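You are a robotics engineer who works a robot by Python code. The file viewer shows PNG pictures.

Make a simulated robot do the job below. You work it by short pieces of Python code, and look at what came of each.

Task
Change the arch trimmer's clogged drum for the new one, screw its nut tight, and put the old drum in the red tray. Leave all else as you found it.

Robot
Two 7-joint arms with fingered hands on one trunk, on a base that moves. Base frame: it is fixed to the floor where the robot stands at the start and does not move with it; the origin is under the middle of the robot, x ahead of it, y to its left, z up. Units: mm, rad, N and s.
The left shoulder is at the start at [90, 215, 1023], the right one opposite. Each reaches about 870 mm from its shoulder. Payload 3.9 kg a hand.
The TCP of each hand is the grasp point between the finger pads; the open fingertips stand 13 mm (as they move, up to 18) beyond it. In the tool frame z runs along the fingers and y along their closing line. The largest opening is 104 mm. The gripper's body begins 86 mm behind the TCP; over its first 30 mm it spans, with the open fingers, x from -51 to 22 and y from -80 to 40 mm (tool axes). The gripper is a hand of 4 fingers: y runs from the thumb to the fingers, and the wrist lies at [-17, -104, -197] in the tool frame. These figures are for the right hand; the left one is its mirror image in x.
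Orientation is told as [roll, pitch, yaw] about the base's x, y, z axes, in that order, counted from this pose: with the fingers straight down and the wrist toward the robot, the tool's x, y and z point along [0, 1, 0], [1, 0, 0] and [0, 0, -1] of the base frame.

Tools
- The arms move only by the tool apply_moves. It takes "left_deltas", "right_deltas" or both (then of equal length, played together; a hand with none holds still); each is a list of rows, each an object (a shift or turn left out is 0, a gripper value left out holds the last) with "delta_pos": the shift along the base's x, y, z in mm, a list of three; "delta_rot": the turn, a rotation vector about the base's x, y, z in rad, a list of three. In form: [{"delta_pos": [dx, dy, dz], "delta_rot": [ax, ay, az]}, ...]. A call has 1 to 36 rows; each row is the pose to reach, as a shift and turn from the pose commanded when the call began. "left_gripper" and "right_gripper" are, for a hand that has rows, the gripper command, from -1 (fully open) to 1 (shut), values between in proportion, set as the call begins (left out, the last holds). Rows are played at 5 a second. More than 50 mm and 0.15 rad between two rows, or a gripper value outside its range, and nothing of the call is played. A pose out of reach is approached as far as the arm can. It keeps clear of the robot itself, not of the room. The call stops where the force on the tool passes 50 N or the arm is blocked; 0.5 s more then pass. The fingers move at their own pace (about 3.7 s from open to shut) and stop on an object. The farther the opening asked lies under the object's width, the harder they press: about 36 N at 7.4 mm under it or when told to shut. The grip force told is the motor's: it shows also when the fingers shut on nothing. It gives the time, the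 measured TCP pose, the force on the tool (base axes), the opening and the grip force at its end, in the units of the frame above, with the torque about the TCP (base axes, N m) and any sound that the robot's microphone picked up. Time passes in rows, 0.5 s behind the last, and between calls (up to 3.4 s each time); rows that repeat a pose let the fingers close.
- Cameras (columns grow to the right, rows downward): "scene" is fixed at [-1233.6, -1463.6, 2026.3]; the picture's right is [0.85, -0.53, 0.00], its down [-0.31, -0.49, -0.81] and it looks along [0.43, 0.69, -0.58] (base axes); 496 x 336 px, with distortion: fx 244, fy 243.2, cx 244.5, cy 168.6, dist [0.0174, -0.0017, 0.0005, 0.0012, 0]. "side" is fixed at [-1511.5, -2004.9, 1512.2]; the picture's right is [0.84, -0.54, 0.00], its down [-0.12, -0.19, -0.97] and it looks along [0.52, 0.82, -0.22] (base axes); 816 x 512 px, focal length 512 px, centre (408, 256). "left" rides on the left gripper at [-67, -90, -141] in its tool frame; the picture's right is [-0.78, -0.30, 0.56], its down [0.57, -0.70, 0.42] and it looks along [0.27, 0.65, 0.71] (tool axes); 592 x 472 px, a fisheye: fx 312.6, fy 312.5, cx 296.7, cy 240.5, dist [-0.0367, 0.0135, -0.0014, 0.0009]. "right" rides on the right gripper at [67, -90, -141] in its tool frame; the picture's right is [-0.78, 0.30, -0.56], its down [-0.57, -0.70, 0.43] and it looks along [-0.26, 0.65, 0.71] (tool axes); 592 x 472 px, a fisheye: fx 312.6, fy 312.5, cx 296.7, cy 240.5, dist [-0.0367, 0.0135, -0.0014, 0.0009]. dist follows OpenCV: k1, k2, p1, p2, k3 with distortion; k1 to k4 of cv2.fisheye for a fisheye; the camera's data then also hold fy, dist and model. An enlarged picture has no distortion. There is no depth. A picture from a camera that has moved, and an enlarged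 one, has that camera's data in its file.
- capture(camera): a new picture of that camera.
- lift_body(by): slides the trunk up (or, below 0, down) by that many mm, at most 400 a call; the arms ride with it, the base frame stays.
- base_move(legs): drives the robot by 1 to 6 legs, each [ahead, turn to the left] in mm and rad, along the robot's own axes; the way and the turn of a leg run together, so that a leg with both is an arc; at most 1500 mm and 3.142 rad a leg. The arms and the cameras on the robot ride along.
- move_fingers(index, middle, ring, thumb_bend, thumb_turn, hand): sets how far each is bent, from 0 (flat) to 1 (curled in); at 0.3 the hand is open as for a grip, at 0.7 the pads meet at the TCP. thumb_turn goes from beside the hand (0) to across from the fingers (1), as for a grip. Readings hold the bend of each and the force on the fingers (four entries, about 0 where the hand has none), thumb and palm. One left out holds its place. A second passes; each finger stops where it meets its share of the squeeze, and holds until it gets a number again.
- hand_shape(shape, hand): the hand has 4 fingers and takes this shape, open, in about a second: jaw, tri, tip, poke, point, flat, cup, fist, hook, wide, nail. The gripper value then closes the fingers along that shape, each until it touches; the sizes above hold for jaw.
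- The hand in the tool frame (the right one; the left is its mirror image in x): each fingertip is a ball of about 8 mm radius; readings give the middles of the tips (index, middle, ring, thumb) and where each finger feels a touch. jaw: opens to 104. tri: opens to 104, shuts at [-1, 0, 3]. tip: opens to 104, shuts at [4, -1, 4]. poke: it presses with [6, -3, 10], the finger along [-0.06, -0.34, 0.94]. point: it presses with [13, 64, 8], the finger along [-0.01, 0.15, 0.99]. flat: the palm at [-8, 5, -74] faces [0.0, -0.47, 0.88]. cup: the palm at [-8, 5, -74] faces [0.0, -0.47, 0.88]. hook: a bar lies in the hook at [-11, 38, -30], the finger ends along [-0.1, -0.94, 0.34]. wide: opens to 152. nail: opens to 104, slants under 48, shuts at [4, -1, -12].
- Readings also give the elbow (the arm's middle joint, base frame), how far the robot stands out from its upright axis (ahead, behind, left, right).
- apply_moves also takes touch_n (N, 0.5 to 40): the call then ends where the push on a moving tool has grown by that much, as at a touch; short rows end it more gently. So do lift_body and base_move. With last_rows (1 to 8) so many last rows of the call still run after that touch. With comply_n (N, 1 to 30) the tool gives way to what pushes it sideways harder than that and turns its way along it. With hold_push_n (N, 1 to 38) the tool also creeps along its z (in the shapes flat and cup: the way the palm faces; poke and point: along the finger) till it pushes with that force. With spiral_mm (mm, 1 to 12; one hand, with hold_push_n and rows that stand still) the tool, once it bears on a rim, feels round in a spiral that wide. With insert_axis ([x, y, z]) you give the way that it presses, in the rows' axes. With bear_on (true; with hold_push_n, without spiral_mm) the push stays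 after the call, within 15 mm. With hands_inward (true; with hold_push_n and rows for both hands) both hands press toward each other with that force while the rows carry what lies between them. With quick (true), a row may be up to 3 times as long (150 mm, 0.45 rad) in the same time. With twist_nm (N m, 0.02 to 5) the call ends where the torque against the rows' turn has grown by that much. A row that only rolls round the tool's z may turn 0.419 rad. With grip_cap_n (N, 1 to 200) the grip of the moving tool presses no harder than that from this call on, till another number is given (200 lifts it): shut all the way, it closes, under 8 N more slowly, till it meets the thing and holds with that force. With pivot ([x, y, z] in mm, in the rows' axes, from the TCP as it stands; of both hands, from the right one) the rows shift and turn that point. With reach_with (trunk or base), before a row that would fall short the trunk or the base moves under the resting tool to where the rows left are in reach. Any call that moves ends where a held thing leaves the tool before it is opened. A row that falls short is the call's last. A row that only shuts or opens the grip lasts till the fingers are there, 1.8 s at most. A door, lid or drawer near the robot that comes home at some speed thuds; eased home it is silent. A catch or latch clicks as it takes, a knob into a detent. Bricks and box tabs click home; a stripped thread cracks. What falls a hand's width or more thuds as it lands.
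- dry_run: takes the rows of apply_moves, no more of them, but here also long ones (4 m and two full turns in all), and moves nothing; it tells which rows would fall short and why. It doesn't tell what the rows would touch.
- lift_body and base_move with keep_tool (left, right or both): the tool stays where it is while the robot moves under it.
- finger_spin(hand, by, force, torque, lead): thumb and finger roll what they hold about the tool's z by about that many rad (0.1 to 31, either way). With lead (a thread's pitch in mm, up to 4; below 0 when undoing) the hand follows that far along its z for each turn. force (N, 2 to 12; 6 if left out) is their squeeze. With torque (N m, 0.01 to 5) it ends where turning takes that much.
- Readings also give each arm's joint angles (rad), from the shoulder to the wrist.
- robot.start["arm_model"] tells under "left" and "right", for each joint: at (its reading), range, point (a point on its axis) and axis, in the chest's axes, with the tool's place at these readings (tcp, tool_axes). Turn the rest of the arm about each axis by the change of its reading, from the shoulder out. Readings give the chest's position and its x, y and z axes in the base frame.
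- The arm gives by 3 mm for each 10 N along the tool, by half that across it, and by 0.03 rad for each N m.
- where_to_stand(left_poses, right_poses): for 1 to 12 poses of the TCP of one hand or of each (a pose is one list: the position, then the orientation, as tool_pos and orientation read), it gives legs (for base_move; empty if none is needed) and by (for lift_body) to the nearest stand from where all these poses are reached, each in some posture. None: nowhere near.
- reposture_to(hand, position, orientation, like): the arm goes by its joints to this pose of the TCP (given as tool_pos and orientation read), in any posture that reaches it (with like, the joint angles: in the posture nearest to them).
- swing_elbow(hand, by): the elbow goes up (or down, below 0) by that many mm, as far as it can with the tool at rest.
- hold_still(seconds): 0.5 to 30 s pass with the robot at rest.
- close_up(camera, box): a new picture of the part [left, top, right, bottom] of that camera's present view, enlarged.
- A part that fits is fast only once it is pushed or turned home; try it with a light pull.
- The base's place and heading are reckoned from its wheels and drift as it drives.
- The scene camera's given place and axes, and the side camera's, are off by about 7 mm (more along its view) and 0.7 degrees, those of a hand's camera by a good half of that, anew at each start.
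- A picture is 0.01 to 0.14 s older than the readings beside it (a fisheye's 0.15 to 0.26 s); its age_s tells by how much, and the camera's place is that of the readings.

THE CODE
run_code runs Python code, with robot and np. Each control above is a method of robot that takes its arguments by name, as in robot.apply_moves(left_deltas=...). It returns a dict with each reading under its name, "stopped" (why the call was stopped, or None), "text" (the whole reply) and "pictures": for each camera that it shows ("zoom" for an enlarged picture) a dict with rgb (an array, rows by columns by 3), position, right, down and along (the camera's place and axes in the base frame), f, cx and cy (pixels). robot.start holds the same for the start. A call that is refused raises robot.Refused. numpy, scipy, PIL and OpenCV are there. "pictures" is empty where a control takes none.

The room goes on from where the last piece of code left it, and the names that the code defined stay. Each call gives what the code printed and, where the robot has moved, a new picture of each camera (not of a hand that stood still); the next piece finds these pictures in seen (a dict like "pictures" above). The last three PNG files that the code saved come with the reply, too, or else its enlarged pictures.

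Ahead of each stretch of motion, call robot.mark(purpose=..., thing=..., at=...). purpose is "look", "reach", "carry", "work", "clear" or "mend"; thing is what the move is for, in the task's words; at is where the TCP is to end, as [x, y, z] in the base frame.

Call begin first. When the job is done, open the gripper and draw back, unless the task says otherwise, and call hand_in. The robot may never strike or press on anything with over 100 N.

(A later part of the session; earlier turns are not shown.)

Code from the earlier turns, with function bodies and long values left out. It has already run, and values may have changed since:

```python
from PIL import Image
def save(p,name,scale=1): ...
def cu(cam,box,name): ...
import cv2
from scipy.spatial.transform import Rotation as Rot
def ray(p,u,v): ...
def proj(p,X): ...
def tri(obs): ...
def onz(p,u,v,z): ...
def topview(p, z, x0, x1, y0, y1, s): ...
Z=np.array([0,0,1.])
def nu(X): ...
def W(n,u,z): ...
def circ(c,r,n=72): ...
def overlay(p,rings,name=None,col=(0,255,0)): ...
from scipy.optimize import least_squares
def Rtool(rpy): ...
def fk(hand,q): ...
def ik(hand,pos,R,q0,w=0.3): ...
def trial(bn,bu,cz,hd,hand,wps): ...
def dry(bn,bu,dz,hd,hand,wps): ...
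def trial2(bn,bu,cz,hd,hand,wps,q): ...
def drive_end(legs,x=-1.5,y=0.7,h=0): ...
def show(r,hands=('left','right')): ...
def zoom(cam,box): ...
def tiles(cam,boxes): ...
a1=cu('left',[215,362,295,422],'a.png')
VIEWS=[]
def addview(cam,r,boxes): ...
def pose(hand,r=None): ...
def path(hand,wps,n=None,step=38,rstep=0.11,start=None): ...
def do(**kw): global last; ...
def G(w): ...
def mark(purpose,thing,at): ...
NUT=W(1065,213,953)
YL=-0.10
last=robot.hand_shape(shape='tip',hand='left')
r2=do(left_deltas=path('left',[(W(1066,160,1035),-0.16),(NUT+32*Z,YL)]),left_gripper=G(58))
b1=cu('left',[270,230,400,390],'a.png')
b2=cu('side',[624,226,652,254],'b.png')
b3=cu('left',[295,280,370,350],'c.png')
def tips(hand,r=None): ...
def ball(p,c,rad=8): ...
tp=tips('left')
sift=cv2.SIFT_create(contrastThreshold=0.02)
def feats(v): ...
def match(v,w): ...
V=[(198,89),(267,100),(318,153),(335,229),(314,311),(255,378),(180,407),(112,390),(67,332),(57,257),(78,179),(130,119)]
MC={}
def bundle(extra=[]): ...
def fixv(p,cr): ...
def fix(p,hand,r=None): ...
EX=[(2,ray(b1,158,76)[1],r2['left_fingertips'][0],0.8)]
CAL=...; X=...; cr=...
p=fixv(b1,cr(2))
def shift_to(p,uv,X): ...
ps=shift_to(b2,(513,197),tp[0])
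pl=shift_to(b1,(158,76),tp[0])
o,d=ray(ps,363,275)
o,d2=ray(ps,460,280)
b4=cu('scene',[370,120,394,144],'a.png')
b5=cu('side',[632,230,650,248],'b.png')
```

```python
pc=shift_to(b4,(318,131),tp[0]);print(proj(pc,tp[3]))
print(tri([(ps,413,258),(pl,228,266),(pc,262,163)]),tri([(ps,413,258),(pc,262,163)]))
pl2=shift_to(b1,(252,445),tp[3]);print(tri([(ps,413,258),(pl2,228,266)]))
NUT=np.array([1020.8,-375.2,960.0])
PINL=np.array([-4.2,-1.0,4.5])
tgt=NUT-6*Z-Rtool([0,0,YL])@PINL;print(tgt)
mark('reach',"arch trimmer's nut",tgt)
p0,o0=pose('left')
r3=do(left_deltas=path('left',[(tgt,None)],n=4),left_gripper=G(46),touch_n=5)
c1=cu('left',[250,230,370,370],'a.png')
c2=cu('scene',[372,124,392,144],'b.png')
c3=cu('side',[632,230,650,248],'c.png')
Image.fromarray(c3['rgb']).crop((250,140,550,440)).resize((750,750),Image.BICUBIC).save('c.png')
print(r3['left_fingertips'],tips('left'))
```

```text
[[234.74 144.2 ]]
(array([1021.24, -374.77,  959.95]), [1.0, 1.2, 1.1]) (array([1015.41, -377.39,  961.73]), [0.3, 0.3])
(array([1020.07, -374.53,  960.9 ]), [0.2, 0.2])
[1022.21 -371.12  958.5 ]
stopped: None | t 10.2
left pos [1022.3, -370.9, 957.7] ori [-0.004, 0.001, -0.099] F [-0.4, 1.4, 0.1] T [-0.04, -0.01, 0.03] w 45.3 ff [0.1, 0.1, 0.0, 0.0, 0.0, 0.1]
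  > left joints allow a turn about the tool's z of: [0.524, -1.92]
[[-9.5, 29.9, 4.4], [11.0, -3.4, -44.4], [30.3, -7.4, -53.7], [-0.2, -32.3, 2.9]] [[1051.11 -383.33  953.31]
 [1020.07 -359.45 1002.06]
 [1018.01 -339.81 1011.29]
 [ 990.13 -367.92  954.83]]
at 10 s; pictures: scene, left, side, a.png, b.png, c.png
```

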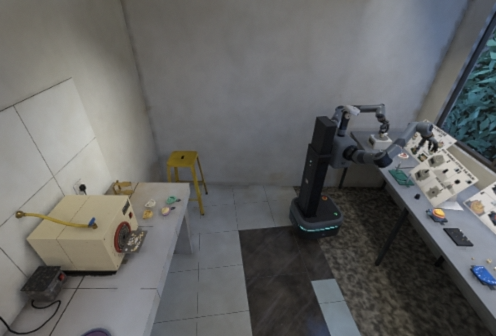

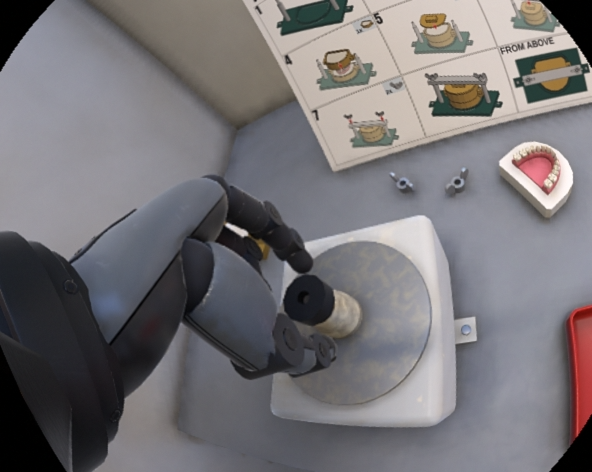

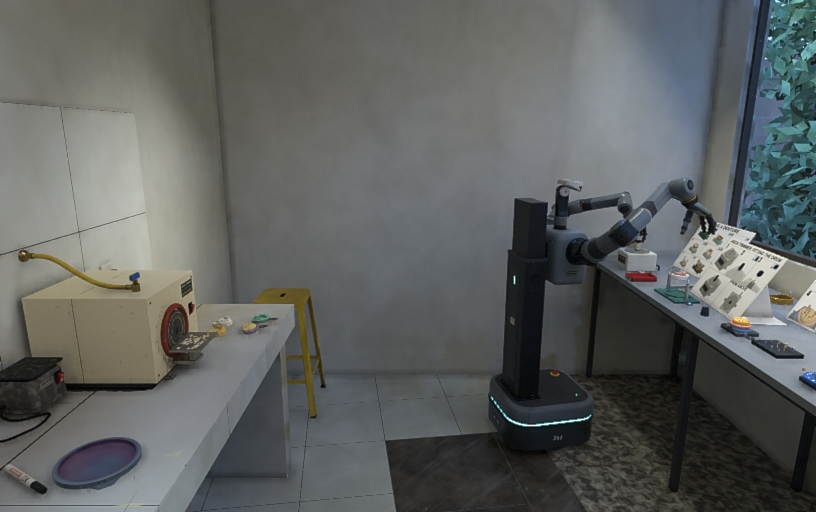

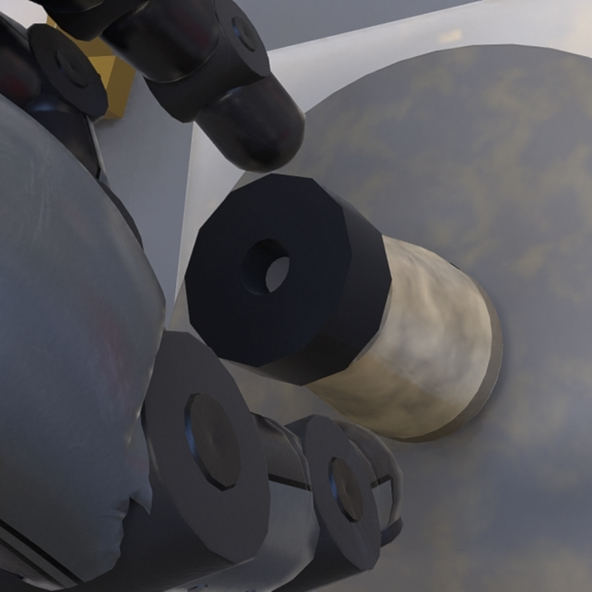

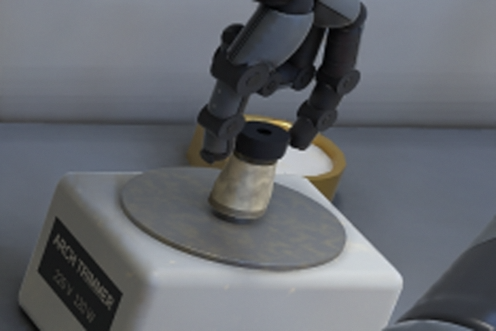

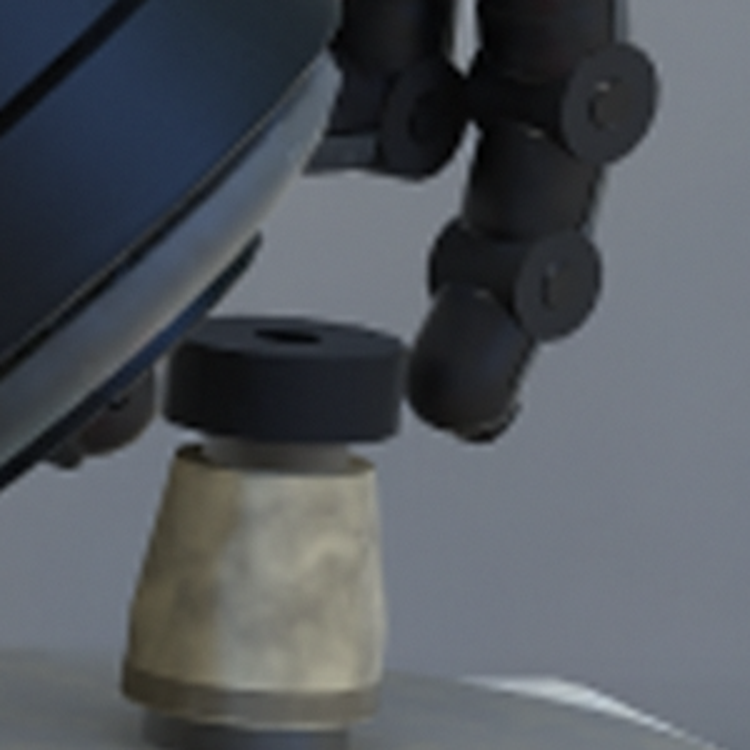

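```python
addview('left',r3,[[x,y,x+130,y+130] for x,y in [(260,0),(360,0),(460,0),(310,80),(400,80),(462,110),(390,270),(462,300)]])
def rep(r,hand):
    global last
    last=r
    for l in r['text'].split('\n'):
        if not l.startswith((('right_' if hand=='left' else 'left_'),'trunk','robot x','stands','chest')): print(l)
def sidecrop(name,box=[632,230,650,248],crop=(250,100,550,480),s=2.2):
    p=zoom('side',box);im=Image.fromarray(p['rgb']).crop(crop);im.resize((int(im.width*s),int(im.height*s)),Image.BICUBIC).save(name);return p
mark('work',"arch trimmer's nut",tgt+1.25*Z)
r4=robot.finger_spin(hand='left',by=-6.3,force=8,torque=0.6,lead=-1.25);rep(r4,'left')
d1=cu('left',[250,230,370,370],'a.png')
d3=sidecrop('c.png',crop=(250,140,550,440),s=2.5)
```

```text
time: 73.0
left_tool_pos: [1022.0, -376.3, 960.9]
left_orientation: [-0.015, 0.004, 0.93]
left_force: [0.2, -0.8, 0.9]
left_mean force: [0.41, -0.35, -0.72]
left_wrist_torque: [-0.01, 0.01, 0.0]
left_grip_width: 31.2
left_finger_force: 0.0
left_shape: tip
left_bend: [0.58, 0.94, 0.96, 0.57, 1.0]
left_finger forces: [0.0, 0.1, 0.0, 0.0, 0.0, 0.1]
left_fingertips: [[-8.8, 22.5, 5.1], [11.2, -3.0, -46.8], [30.7, -7.6, -55.7], [-0.4, -25.2, 3.0]]
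left_joint angles: [2.194, 0.853, -2.051, 1.227, -1.408, 1.651, -1.288]
left_elbow: [761.7, -165.1, 1201.6]
fingers rolled: -6.301
strokes: 9
at 73 s; pictures: scene, left, side, a.png, c.png
```

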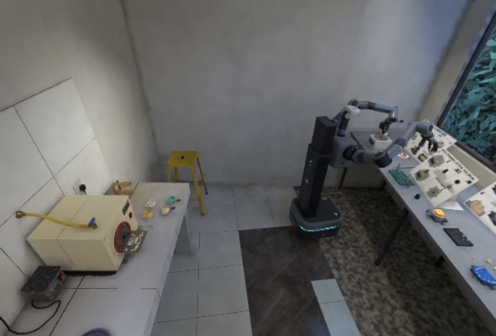

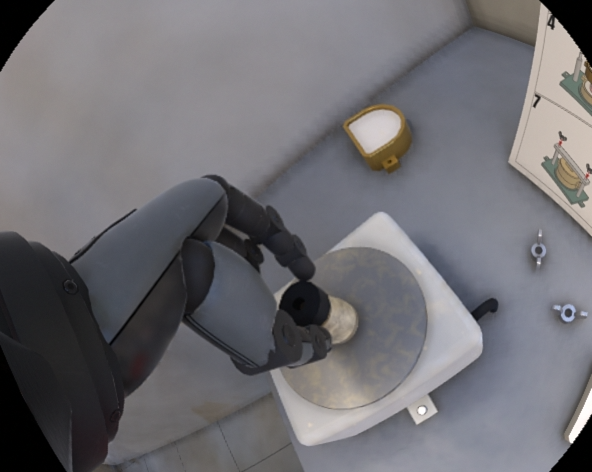

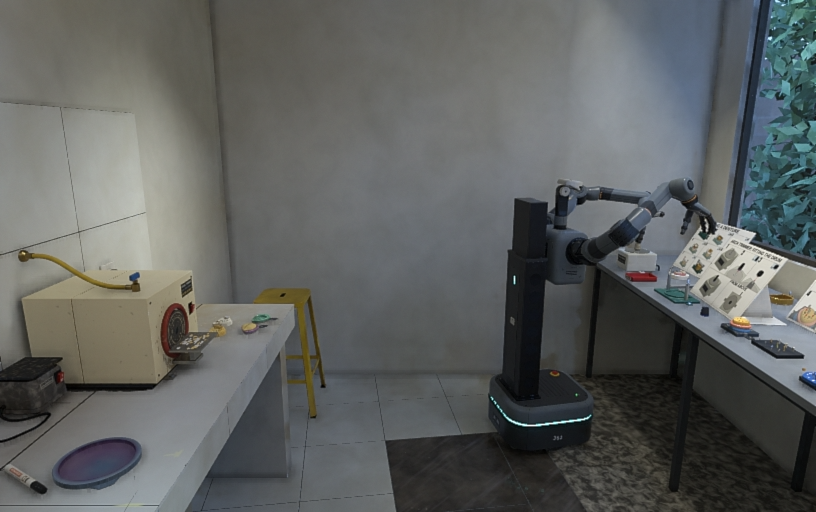

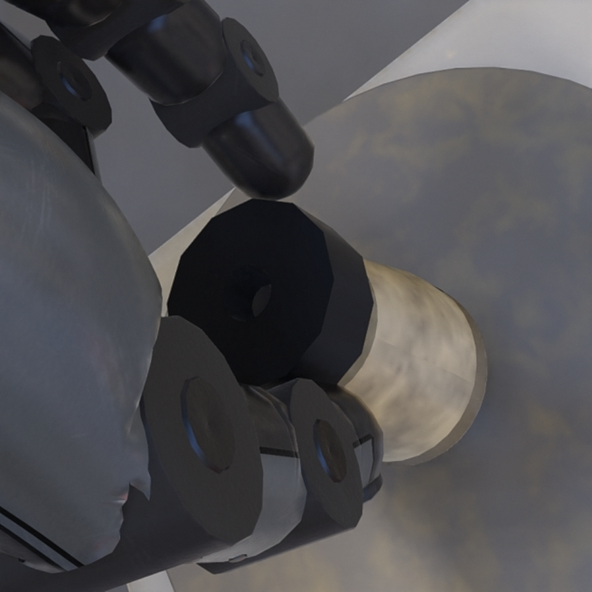

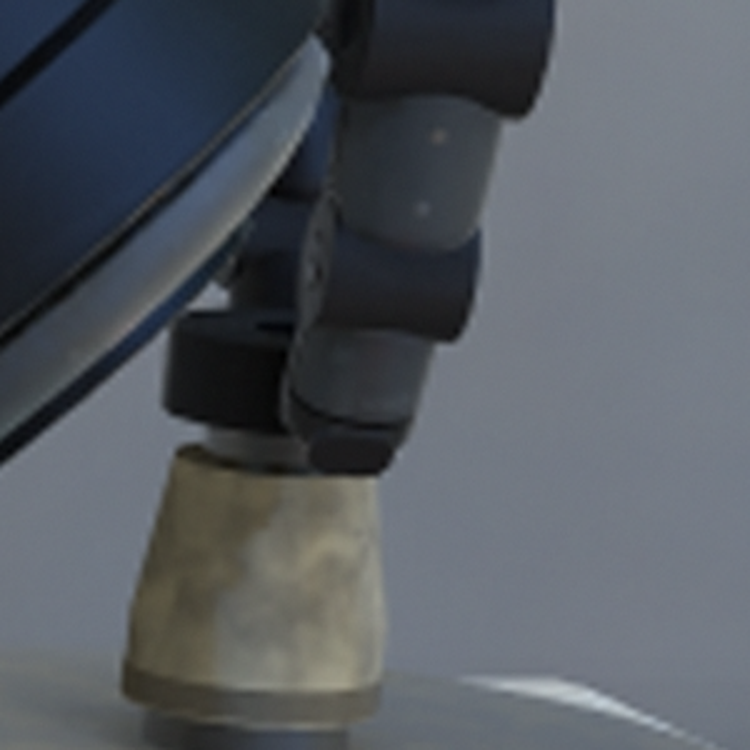

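```python
addview('left',r4,[[x,y,x+130,y+130] for x,y in [(320,80),(462,0),(462,100),(462,210),(340,220),(340,320)]])
mark('work',"arch trimmer's nut",pose('left')[0]+1.25*Z)
r5=robot.finger_spin(hand='left',by=-6.3,force=6,lead=-1.25);rep(r5,'left')
e1=cu('left',[250,230,370,370],'a.png')
e3=sidecrop('c.png',crop=(250,140,550,440),s=2.5)
```

```text
time: 127.5
left_tool_pos: [1022.6, -377.0, 962.7]
left_orientation: [-0.019, -0.003, 0.961]
left_force: [-0.4, 0.4, 0.3]
left_mean force: [0.12, -0.33, 0.02]
left_wrist_torque: [0.04, -0.01, 0.0]
left_grip_width: 31.5
left_finger_force: 0.0
left_shape: tip
left_bend: [0.58, 0.93, 0.95, 0.58, 1.0]
left_finger forces: [0.1, 0.0, 0.0, 0.0, 0.0, 0.0]
left_fingertips: [[-9.0, 23.6, 4.3], [10.7, -3.0, -46.1], [30.7, -7.6, -55.7], [-0.4, -25.2, 3.0]]
left_joint angles: [2.087, 0.878, -1.861, 1.213, -1.546, 1.758, -1.257]
left_elbow: [773.0, -156.8, 1180.4]
fingers rolled: -6.301
strokes: 7
at 128 s; pictures: scene, side, a.png, c.png
```

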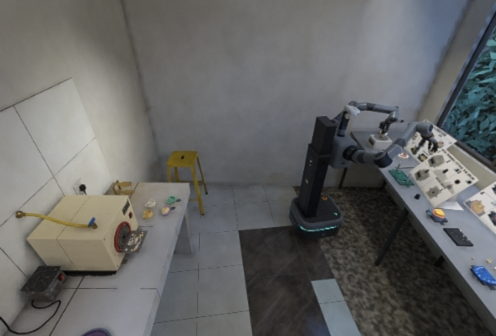

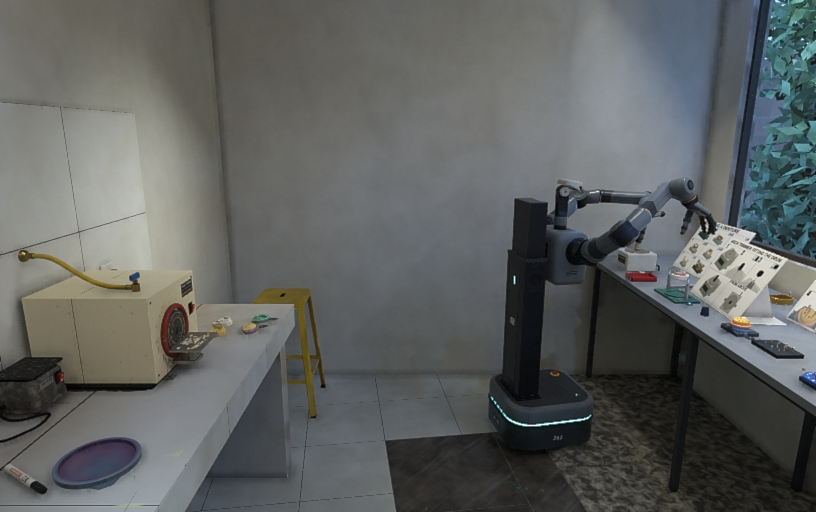

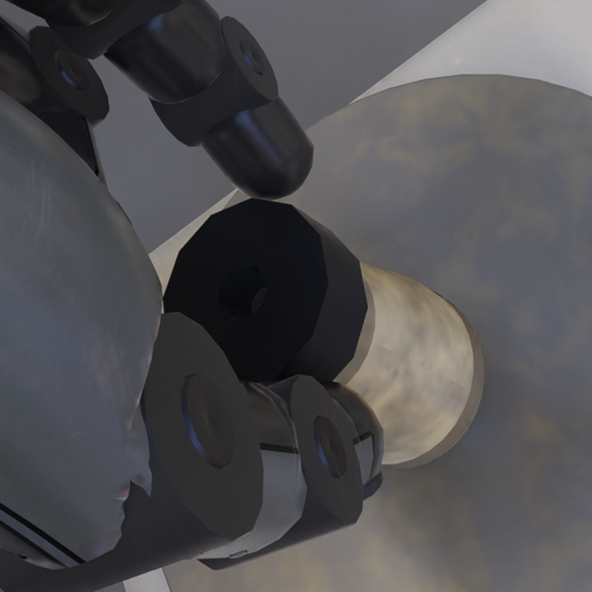

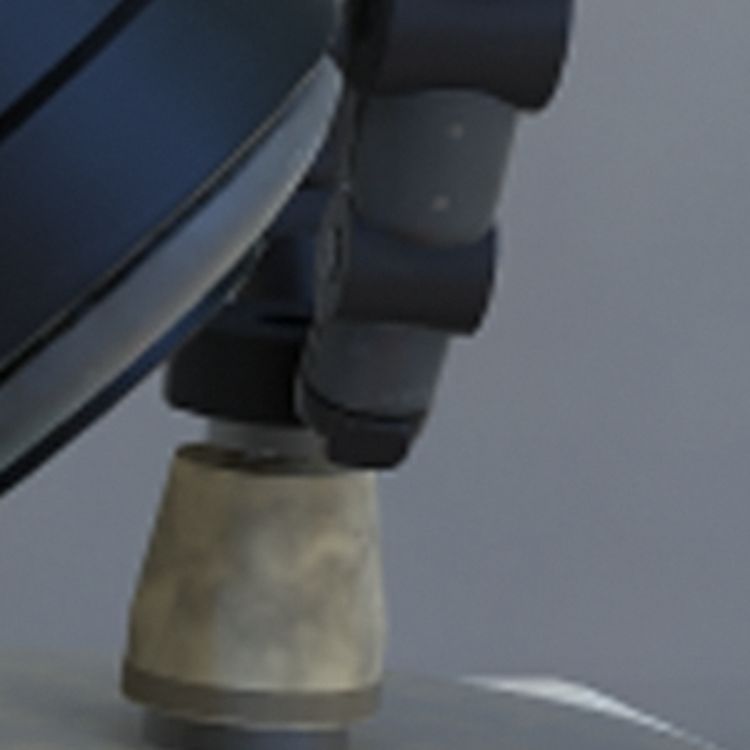

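```python
EX=[(2,ray(b1,158,76)[1],r2['left_fingertips'][0],0.8),(3,ray(c1,260,125)[1],r3['left_fingertips'][0],0.8),(4,ray(d1,270,153)[1],r4['left_fingertips'][0],0.8),
    (2,ray(b1,252,445)[1],r2['left_fingertips'][3],1.2),(3,ray(c1,342,482)[1],r3['left_fingertips'][3],1.2),(4,ray(d1,324,444)[1],r4['left_fingertips'][3],1.2)]
CAL,cr=bundle(EX);print(CAL[12:].reshape(-1,6)*[1,1,1,1000,1000,1000])
print(tri([(fixv(a1,cr(0)),197,239),(fixv(b3,cr(2)),191.5,244.5),(fixv(c1,cr(3)),266,267)]))
for p,rr,uv,z in [(b3,r2,(191.5,244.5),960),(c1,r3,(266,267),960),(d1,r4,(249,292),961.2),(e1,r5,(243,290),962.3)]:
    print(onz(p,*uv,z),onz(fix(p,'left',rr),*uv,z),onz(fix(p,'left',rr),*uv,z-4), Rtool(pose('left',rr)[1]).T@(p['position']-pose('left',rr)[0]))
p0,o0=pose('left')
print(robot.dry_run(left_deltas=[{'delta_rot':[0,0,a-o0[2]]} for a in (0.5,0,-0.3,-0.5,-0.65,0,0.5,1,1.4,1.7,1.9,2.1)])['text'])
```

```text
left [ 2.45 -3.23 -5.27] [-0.26 -0.16  0.85] sd [0.54 0.71 0.97] | right [-1.22  0.34  1.54] [0.19 0.02 0.47] sd [1.45 1.31 1.31] med res 0.29670259677835337
[[ 1.27  0.01 -1.01 -0.34  2.29  1.26]
 [-0.   -0.03 -0.04  0.31  0.54 -1.56]
 [-1.13  0.33  1.74 -0.9  -3.84 -1.34]
 [-0.51 -0.56 -0.58 -0.45 -2.52 -0.99]
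 [ 0.37  0.25 -0.11 -2.47  2.89 -2.15]]
(array([1024.27, -373.34,  955.62]), [0.2, 0.2, 0.1])
[1019.69 -378.16  960.  ] [1021.49 -375.56  960.  ] [1023.85 -374.27  956.  ] [ -67.51  -88.68 -138.51]
[1019.95 -377.08  960.  ] [1022.08 -374.17  960.  ] [1024.81 -372.75  956.  ] [ -67.02  -89.51 -140.64]
[1023.74 -379.2   961.2 ] [1022.17 -375.81  961.2 ] [1022.24 -372.77  957.2 ] [ -68.32  -87.02 -138.84]
[1022.6  -379.63  962.3 ] [1020.97 -376.26  962.3 ] [1021.   -373.16  958.3 ] [ -66.94  -89.34 -138.62]
left hand would fall short: row 12 (row 12: joint 3, 6 at its end (1 is at the shoulder); short by 2.0 mm and 0.227 rad; the last pose is in reach with the trunk moved by 50.0 mm; with reach_with the robot looks for a place from which the rows are in reach)
left fingertips at the last pose, as now bent (base frame): [[1019.0, -352.0, 958.0], [1014.0, -385.0, 1007.0], [999.0, -398.0, 1016.0], [1035.0, -398.0, 958.0]]
at 128 s; pictures: scene, side
```

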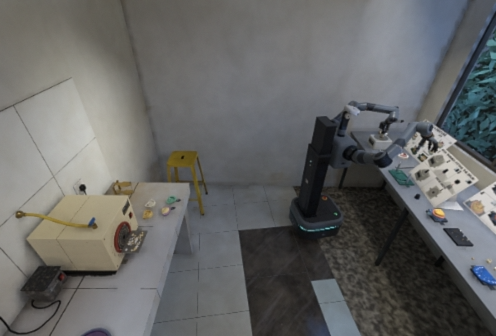

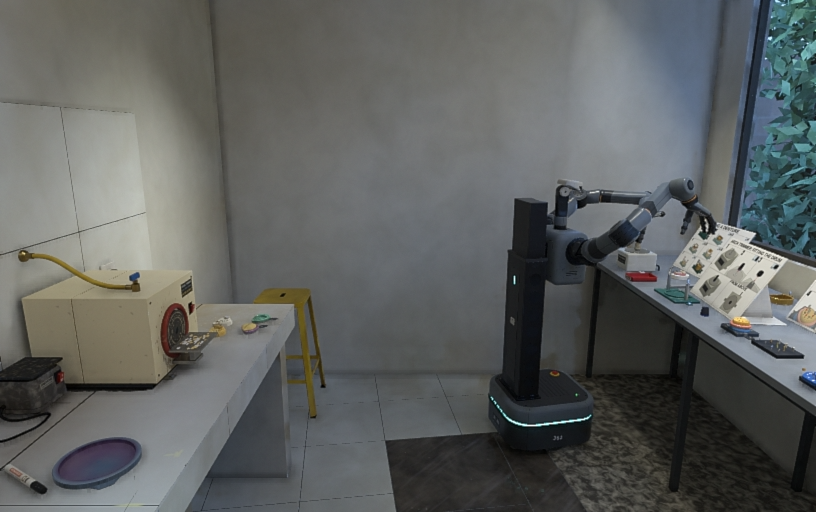

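```python
AX=np.array([1021.5,-375.2]);PINL=np.array([-4.6,-1.2,4.0]);PITCH=1.2
YA,YB=-0.5,1.6
def tcpL(yaw,z): return np.r_[AX,z]-Rtool([0,0,yaw])@PINL
def ease(n):
    v=np.ones(n);v[0]=v[-1]=0.5;return np.cumsum(v)/v.sum()
def stroke_rows(y0,y1,z0,z1,wait,start=None):
    n=int(np.ceil(abs(y1-y0)/0.143))+1
    p0,o0=start if start is not None else (tcpL(y0,z0),np.array([0,0,y0]))
    ep=p0-tcpL(y0,z0);rows=[{'delta_pos':[0,0,0]} for _ in range(wait)]
    for i,s in enumerate(ease(n)):
        y=y0+(y1-y0)*s;k=max(0,1-(i+1)/3)
        p=tcpL(y,z0+(z1-z0)*s)+k*ep
        rv=(Rot.from_euler('xyz',[k*o0[0],k*o0[1],y])*Rot.from_euler('xyz',o0).inv()).as_rotvec()
        rows.append({'delta_pos':[float(x) for x in p-p0],'delta_rot':[float(x) for x in rv]})
    return rows
def brief(r):
    t=tips('left',r);print(r['stopped'],r['time'],'mid',(t[0]+t[3])/2,'ori',r['left_orientation'],'F',r['left_force'],'T',r['left_wrist_torque'],'w',r['left_grip_width'],'ff',r['left_finger forces'],'elb u %.0f'%nu(r['left_elbow'])[1],[l for l in r['text'].split('\n') if 'sound' in l or 'heard' in l])
def mv(**kw):
    global last
    last=robot.apply_moves(**kw);brief(last);return last
zp=959.5-6+2.3
mark('work',"arch trimmer's nut",tcpL(YB,zp+0.4))
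p0,o0=pose('left')
r=mv(left_deltas=stroke_rows(o0[2],YA,zp,zp,0,start=(p0,o0)),left_gripper=G(39))
f1=cu('left',[250,230,370,370],'a.png');rf1=r
if r['stopped'] is None and np.linalg.norm((tips('left')[[0,3]].mean(0))[:2]-AX)<2.5:
    dz=PITCH*(YB-YA)/2/np.pi
    r=mv(left_deltas=stroke_rows(YA,YB,zp,zp+dz,3),left_gripper=1,grip_cap_n=8);zp+=dz
    f2=cu('left',[250,230,370,370],'b.png');rf2=r
    f3=sidecrop('c.png',crop=(250,140,550,440),s=2.5)
    print(r['text'])
```

```text
None 130.4 mid [1021.16 -374.13  954.4 ] ori [0.001, 0.001, -0.5] F [-0.7, -0.6, -0.4] T [0.01, 0.0, 0.01] w 37.0 ff [0.0, 0.0, 0.0, 0.0, 0.0, 0.0] elb u 379 []
None 135.4 mid [1018.4  -375.94  955.76] ori [-0.006, -0.002, 1.602] F [-2.2, -2.1, -0.3] T [0.0, 0.02, -0.04] w 21.1 ff [7.0, 0.0, 0.0, 0.1, 8.8, 0.0] elb u 223 []
time: 135.4
left_tool_pos: [1015.1, -373.3, 959.0]
left_orientation: [-0.006, -0.002, 1.602]
left_force: [-2.2, -2.1, -0.3]
left_wrist_torque: [0.0, 0.02, -0.04]
left_grip_width: 21.1
left_finger_force: 8.6
left_shape: tip
left_bend: [0.63, 1.0, 1.0, 0.6, 1.0]
left_finger forces: [7.0, 0.0, 0.0, 0.1, 8.8, 0.0]
left_fingertips: [[-7.5, 16.8, 3.5], [10.5, -2.1, -57.0], [30.2, -3.8, -64.7], [1.1, -22.3, 3.0]]
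left_touch: [[-7.9, 10.7, 4.3], -, -, [0.0, -16.3, 2.8]]
left_joint angles: [2.066, 0.649, -2.042, 0.827, -1.251, 2.011, -0.88]
left_elbow: [779.5, -216.8, 1163.4]
right_tool_pos: [676.5, -856.5, 1115.8]
right_orientation: [0.0, -0.001, -0.355]
right_force: [0.4, 0.3, 0.6]
right_wrist_torque: [-0.02, 0.0, 0.01]
right_grip_width: 103.6
right_finger_force: 0.1
right_shape: jaw
right_bend: [0.3, 0.3, 0.3, 0.3, 0.98]
right_finger forces: [0.1, 0.0, 0.1, 0.1, 0.0, 0.0]
right_fingertips: [[11.5, 58.5, 2.5], [-10.7, 59.5, 3.5], [-34.2, 59.3, -0.2], [0.3, -59.9, 0.0]]
right_joint angles: [0.915, 2.08, -0.274, 1.948, 1.983, -1.407, 0.469]
right_elbow: [266.7, -799.9, 1142.5]
left joints allow a turn about the tool's z of: [2.269, -0.175]
trunk travel left (down, up): [-450.0, 490.0]
robot x, y, heading: [374.6, -333.1, -0.357]
stands out: [738.0, 244.0, 327.0, 554.0]
chest position: [373.0, -331.9, 997.5]
chest axes: [[0.9379, -0.3468, -0.0001], [0.3468, 0.9379, 0.0003], [0.0, -0.0003, 1.0]]
at 135 s; pictures: scene, left, side, a.png, b.png, c.png
```

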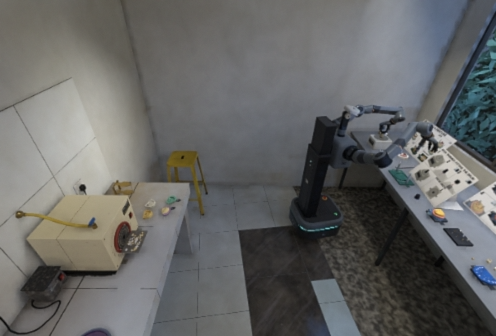

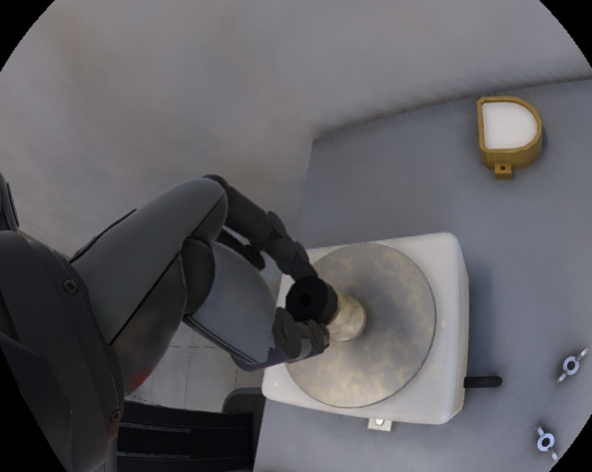

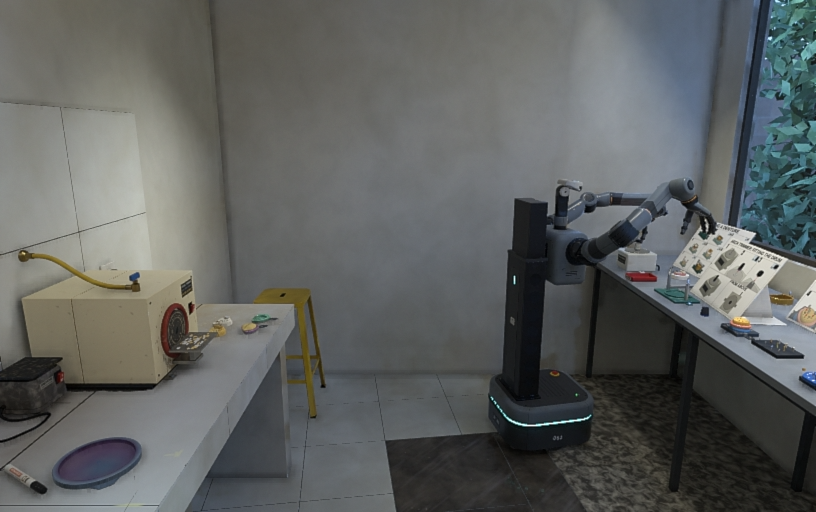

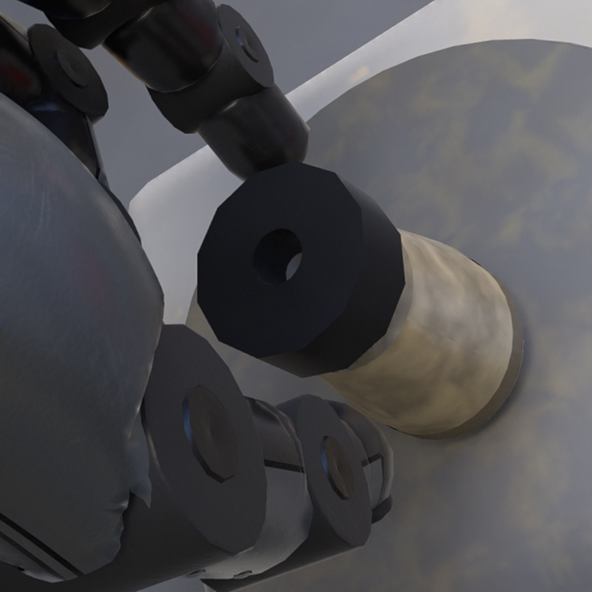

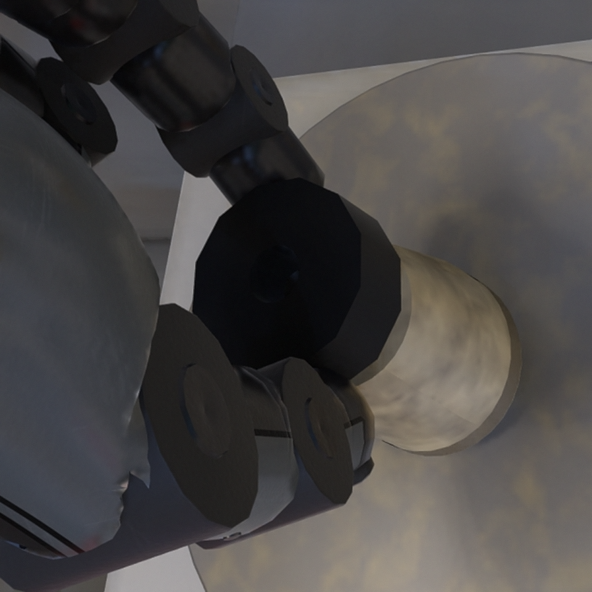

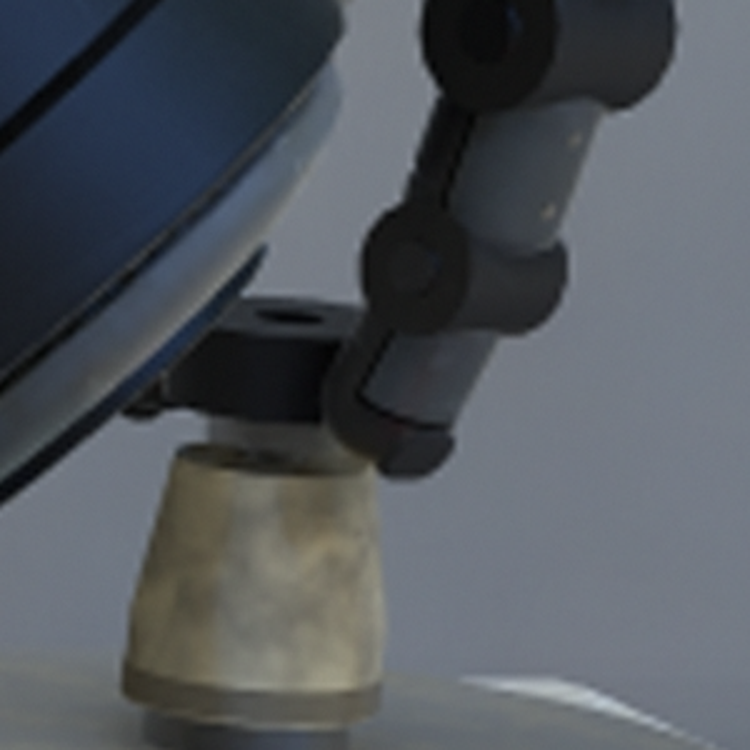

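```python
for p,rr,uv,z in [(f1,rf1,(277,257),961.5),(f2,rf2,(277,273),962)]:
    X=onz(fix(p,'left',rr),*uv,z);P,O=pose('left',rr);print(X,Rtool(O).T@(X-P),P-tcpL(O[2],zp))
def gray(p): return cv2.cvtColor(p['rgb'].astype(np.uint8),cv2.COLOR_RGB2GRAY).astype(np.float32)
def nut_edge(p):
    # lower edge of the black knob (dark to light), side zoom
    g=gray(p)[200:335,338:362].mean(1);d=np.diff(cv2.GaussianBlur(g[:,None],(1,5),0.8).ravel())
    dark=np.where(g<g.min()+10)[0];i0=dark.max()-3;seg=np.clip(d[i0:i0+8],0,None)
    return 200+i0+(seg*np.arange(8)).sum()/seg.sum()
print([round((nut_edge(c3)-nut_edge(p))/2.93,2) for p in (c3,d3,e3,f3)])
Image.fromarray(np.hstack([p['rgb'][240:350,300:430] for p in (c3,d3,e3,f3)])).resize((1560,330),Image.BICUBIC).save('a.png')
```

```text
[1021.78 -374.24  961.5 ] [-4.64 -0.91 -3.1 ] [ 0.04  1.14 -1.8 ]
[1019.9  -376.99  962.  ] [-4.7  -3.83 -2.98] [-1.76  0.84 -1.2 ]
[np.float64(0.0), np.float64(1.11), np.float64(2.21), np.float64(2.66)]
at 135 s; pictures: a.png
```

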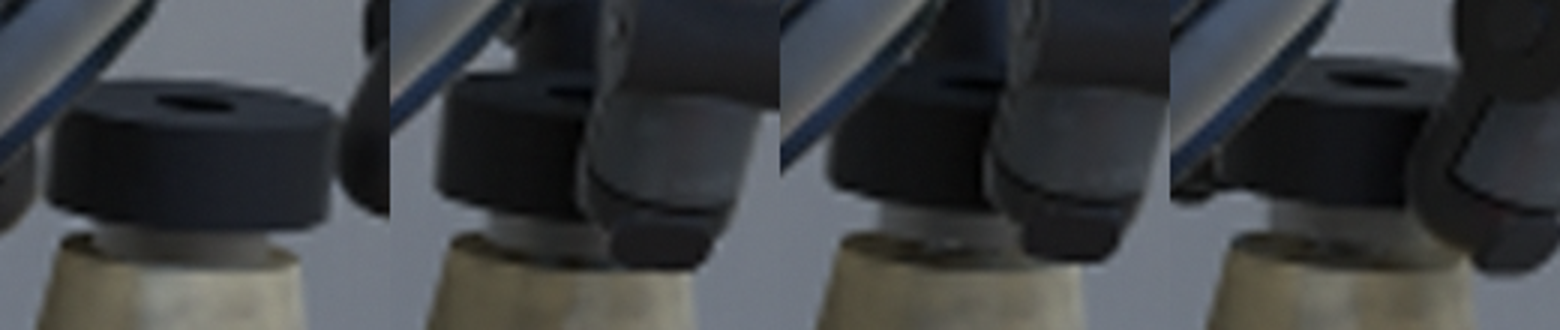

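```python
PITCH=1.25;DZ=PITCH*(YB-YA)/2/np.pi
def height():
    p=zoom('side',[632,230,650,248]);return (nut_edge(c3)-nut_edge(p))/2.93,p
def undo_cycle(extra=0):
    global zp
    r=mv(left_deltas=stroke_rows(YB,YA,zp,zp+extra,2),left_gripper=G(38))
    if r['stopped']: return False
    r=mv(left_deltas=stroke_rows(YA,YB,zp,zp+DZ,3),left_gripper=1,grip_cap_n=8);zp+=DZ
    h,_=height();print('   nut up %.2f'%h,'zp-953.5 %.2f'%(zp-953.5),r.get('left_touch'))
    return r['stopped'] is None and np.linalg.norm(r['left_force'])<10 and r['left_grip_width']>17
mark('work',"arch trimmer's nut",tcpL(YB,zp+4*DZ))
for i in range(4):
    if not undo_cycle(0.9 if i==0 else 0): break
f2=cu('left',[250,230,370,370],'b.png')
f3=sidecrop('c.png',crop=(250,140,550,440),s=2.5)
```

```text
None 140.2 mid [1022.11 -374.78  956.7 ] ori [0.0, -0.006, -0.5] F [0.7, 0.5, -0.7] T [-0.02, -0.05, 0.0] w 36.6 ff [0.0, 0.0, 0.1, 0.1, 0.0, 0.0] elb u 367 []
None 145.0 mid [1019.25 -374.83  955.94] ori [0.002, -0.002, 1.601] F [-2.3, -0.7, -0.5] T [-0.01, 0.0, -0.08] w 23.5 ff [6.9, 0.0, 0.0, 0.0, 8.5, 0.0] elb u 220 []
   nut up 3.08 zp-953.5 3.12 [[-7.0, 12.5, 4.4], None, None, [-1.3, -16.5, 2.9]]
None 149.9 mid [1023.35 -376.18  956.13] ori [0.004, -0.002, -0.499] F [0.0, 0.2, -0.5] T [0.04, 0.0, 0.03] w 38.3 ff [0.0, 0.0, 0.0, 0.0, 0.0, 0.1] elb u 372 []
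None 154.8 mid [1017.89 -376.95  955.9 ] ori [0.0, -0.002, 1.598] F [-2.6, -0.8, 0.0] T [-0.03, -0.01, -0.04] w 24.2 ff [5.5, 0.0, 0.0, 0.0, 7.5, 0.1] elb u 221 []
   nut up 3.42 zp-953.5 3.54 [[-9.7, 12.1, 3.7], None, None, [-1.4, -15.6, 3.1]]
None 159.7 mid [1021.41 -376.03  956.94] ori [0.0, -0.007, -0.501] F [-0.5, 0.6, 0.3] T [-0.03, -0.02, -0.03] w 37.5 ff [0.0, 0.0, 0.0, 0.0, 0.0, 0.1] elb u 372 []
None 164.8 mid [1020.21 -377.69  957.44] ori [0.003, -0.002, 1.602] F [0.0, -1.7, 0.5] T [-0.07, 0.03, -0.05] w 23.4 ff [6.3, 0.0, 0.0, 0.1, 7.9, 0.1] elb u 219 []
   nut up 3.84 zp-953.5 3.95 [[-7.3, 12.2, 4.4], None, None, [0.0, -15.2, 3.2]]
None 169.9 mid [1021.99 -375.48  956.25] ori [0.001, 0.002, -0.495] F [-0.2, 1.1, -0.2] T [0.02, -0.01, 0.0] w 37.4 ff [0.1, 0.0, 0.1, 0.1, 0.1, 0.0] elb u 371 []
None 174.9 mid [1017.8  -376.1   957.03] ori [0.001, -0.007, 1.597] F [-3.8, -0.7, 0.3] T [0.02, 0.05, -0.03] w 23.8 ff [6.5, 0.0, 0.0, 0.1, 9.0, 0.1] elb u 220 []
   nut up 4.21 zp-953.5 4.37 [[-9.2, 13.1, 4.4], None, None, [-2.4, -15.9, 3.2]]
at 175 s; pictures: scene, left, side, b.png, c.png
```

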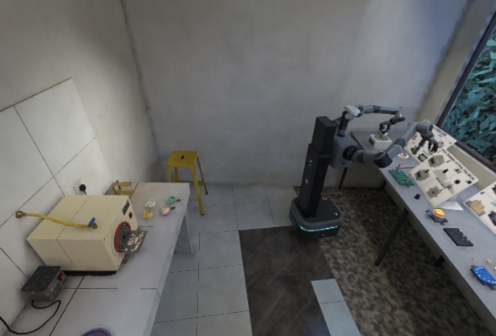

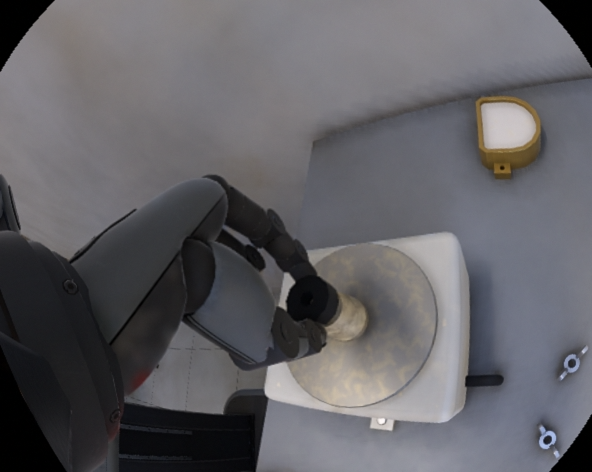

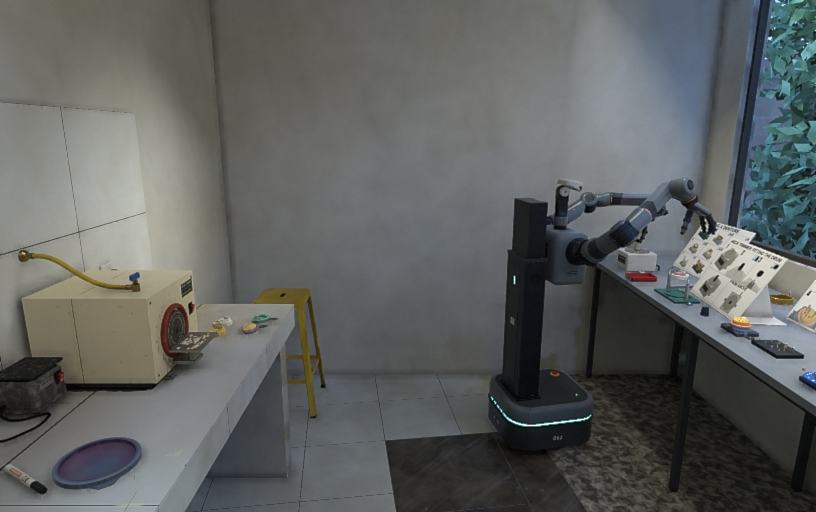

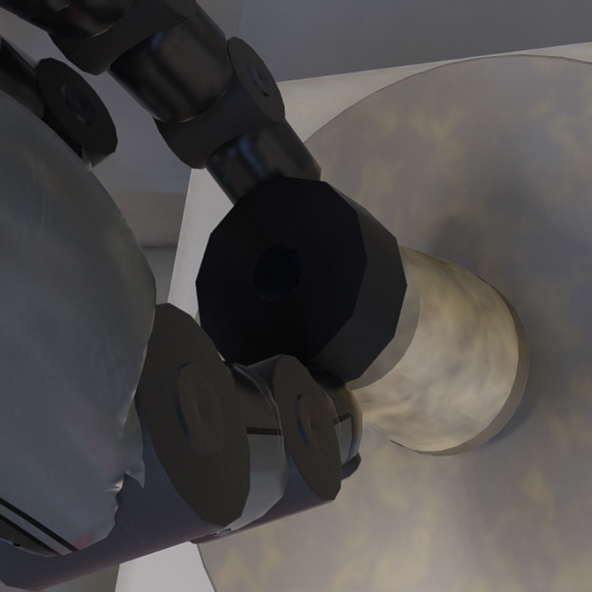

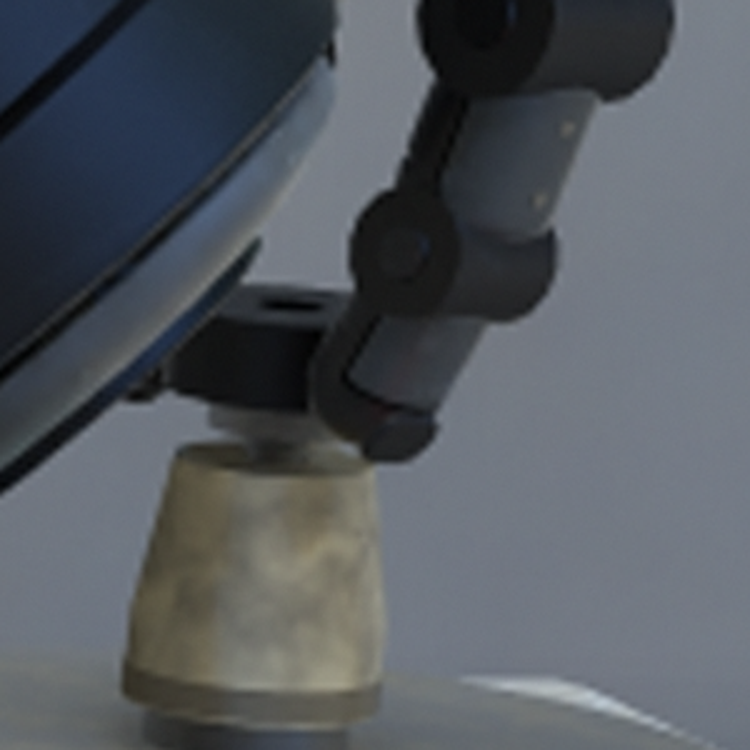

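```python
DR=np.array([-1.8,-0.7,0])
def tcpL(yaw,z): return np.r_[AX,z]-Rtool([0,0,yaw])@PINL+DR*(yaw-YA)/(YB-YA)
cmdL=(tcpL(YB,zp)-DR,np.array([0,0,YB]))
hprev=4.21
def undo_cycle(pull=1.3):
    global zp,cmdL,hprev
    r=mv(left_deltas=stroke_rows(YB,YA,zp,zp,2,start=cmdL),left_gripper=G(38))
    if r['stopped']: return False
    r=mv(left_deltas=stroke_rows(YA,YB,zp,zp+DZ+pull,3),left_gripper=1,grip_cap_n=8);zp+=DZ
    cmdL=(tcpL(YB,zp+pull),np.array([0,0,YB]))
    h,_=height();print('   nut up %.2f'%h,'zp-953.5 %.2f'%(zp-953.5),r.get('left_touch'))
    dh=h-hprev;hprev=h
    return r['stopped'] is None and np.linalg.norm(r['left_force'])<10 and r['left_grip_width']>17 and 0.15<dh<0.75
mark('work',"arch trimmer's nut",tcpL(YB,zp+7*DZ))
for i in range(7):
    if not undo_cycle(): break
f2=cu('left',[250,230,370,370],'b.png')
f3=sidecrop('c.png',crop=(250,140,550,440),s=2.5)
```

```text
None 180.5 mid [1023.12 -373.85  956.89] ori [0.003, 0.0, -0.498] F [-0.2, -0.8, 0.1] T [-0.01, -0.02, 0.04] w 37.7 ff [0.0, 0.1, 0.0, 0.1, 0.0, 0.1] elb u 373 []
None 185.6 mid [1018.9  -377.07  958.2 ] ori [0.0, 0.002, 1.598] F [0.0, -1.0, -0.9] T [-0.03, 0.01, -0.03] w 24.5 ff [6.3, 0.0, 0.0, 0.1, 7.2, 0.1] elb u 222 []
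   nut up 4.67 zp-953.5 4.79 [[-8.0, 11.8, 4.1], None, None, [0.1, -14.7, 3.8]]
None 190.5 mid [1022.57 -373.37  958.88] ori [0.004, -0.001, -0.5] F [0.7, 0.4, 1.0] T [0.03, 0.02, 0.0] w 38.7 ff [0.0, 0.0, 0.1, 0.1, 0.1, 0.0] elb u 370 []
None 195.6 mid [1017.2  -375.92  959.36] ori [-0.004, -0.001, 1.596] F [-2.7, -1.0, 0.3] T [0.02, -0.02, -0.02] w 23.4 ff [5.5, 0.0, 0.0, 0.0, 7.0, 0.1] elb u 220 []
   nut up 6.51 zp-953.5 5.21 [[-9.5, 12.3, 3.9], None, None, [-2.4, -14.7, 2.9]]
at 196 s; pictures: scene, side, b.png, c.png
```

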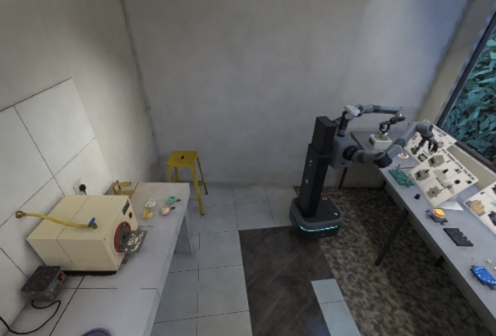

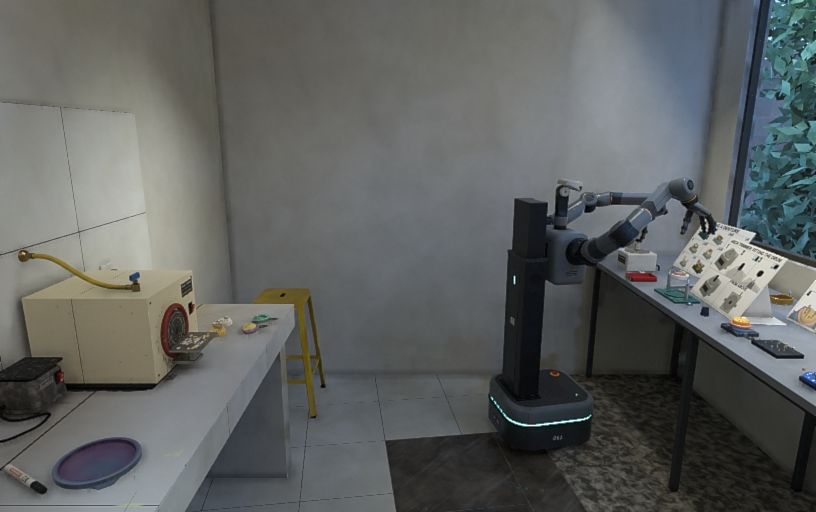

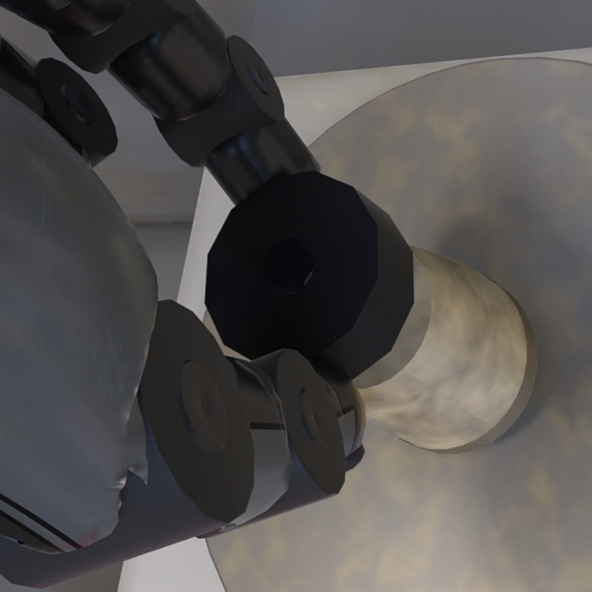

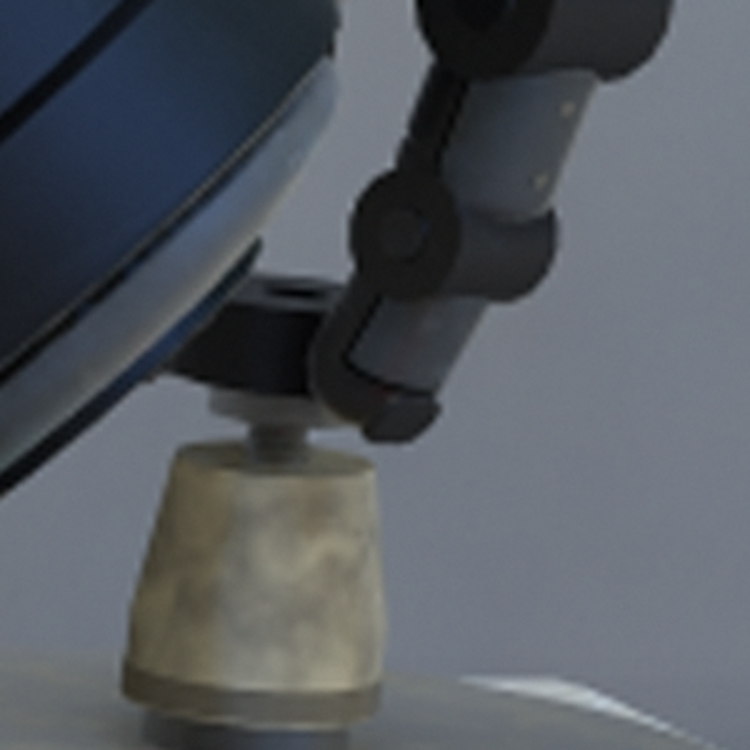

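```python
rfree=last;pfree=f2;sfree=f3
mark('carry',"arch trimmer's nut",pose('left')[0]+[-1,-0.3,20])
r=mv(left_deltas=[{'delta_pos':[-1.0,-0.3,z]} for z in (1,3,6,10,15,20)],touch_n=6)
print(r.get('left_touch'),r['left_fingertips'],r['left_tool_pos'])
rup=r
g1=cu('left',[250,230,370,370],'a.png')
g2=cu('scene',[372,122,392,142],'b.png')
g3=sidecrop('c.png',crop=(250,140,550,440),s=2.5)
```

```text
None 197.1 mid [1019.14 -374.98  980.12] ori [-0.006, -0.003, 1.598] F [-0.5, 0.0, -0.3] T [0.0, -0.02, 0.0] w 24.1 ff [2.7, 0.0, 0.0, 0.0, 3.1, 0.0] elb u 210 []
[[-10.3, 12.9, 4.5], None, None, [-3.6, -14.7, 3.0]] [[-7.3, 19.3, 4.3], [11.5, -3.4, -53.5], [30.5, -5.0, -60.8], [-0.7, -21.1, 3.1]] [1015.1, -374.2, 983.8]
at 197 s; pictures: scene, left, side, a.png, b.png, c.png
```

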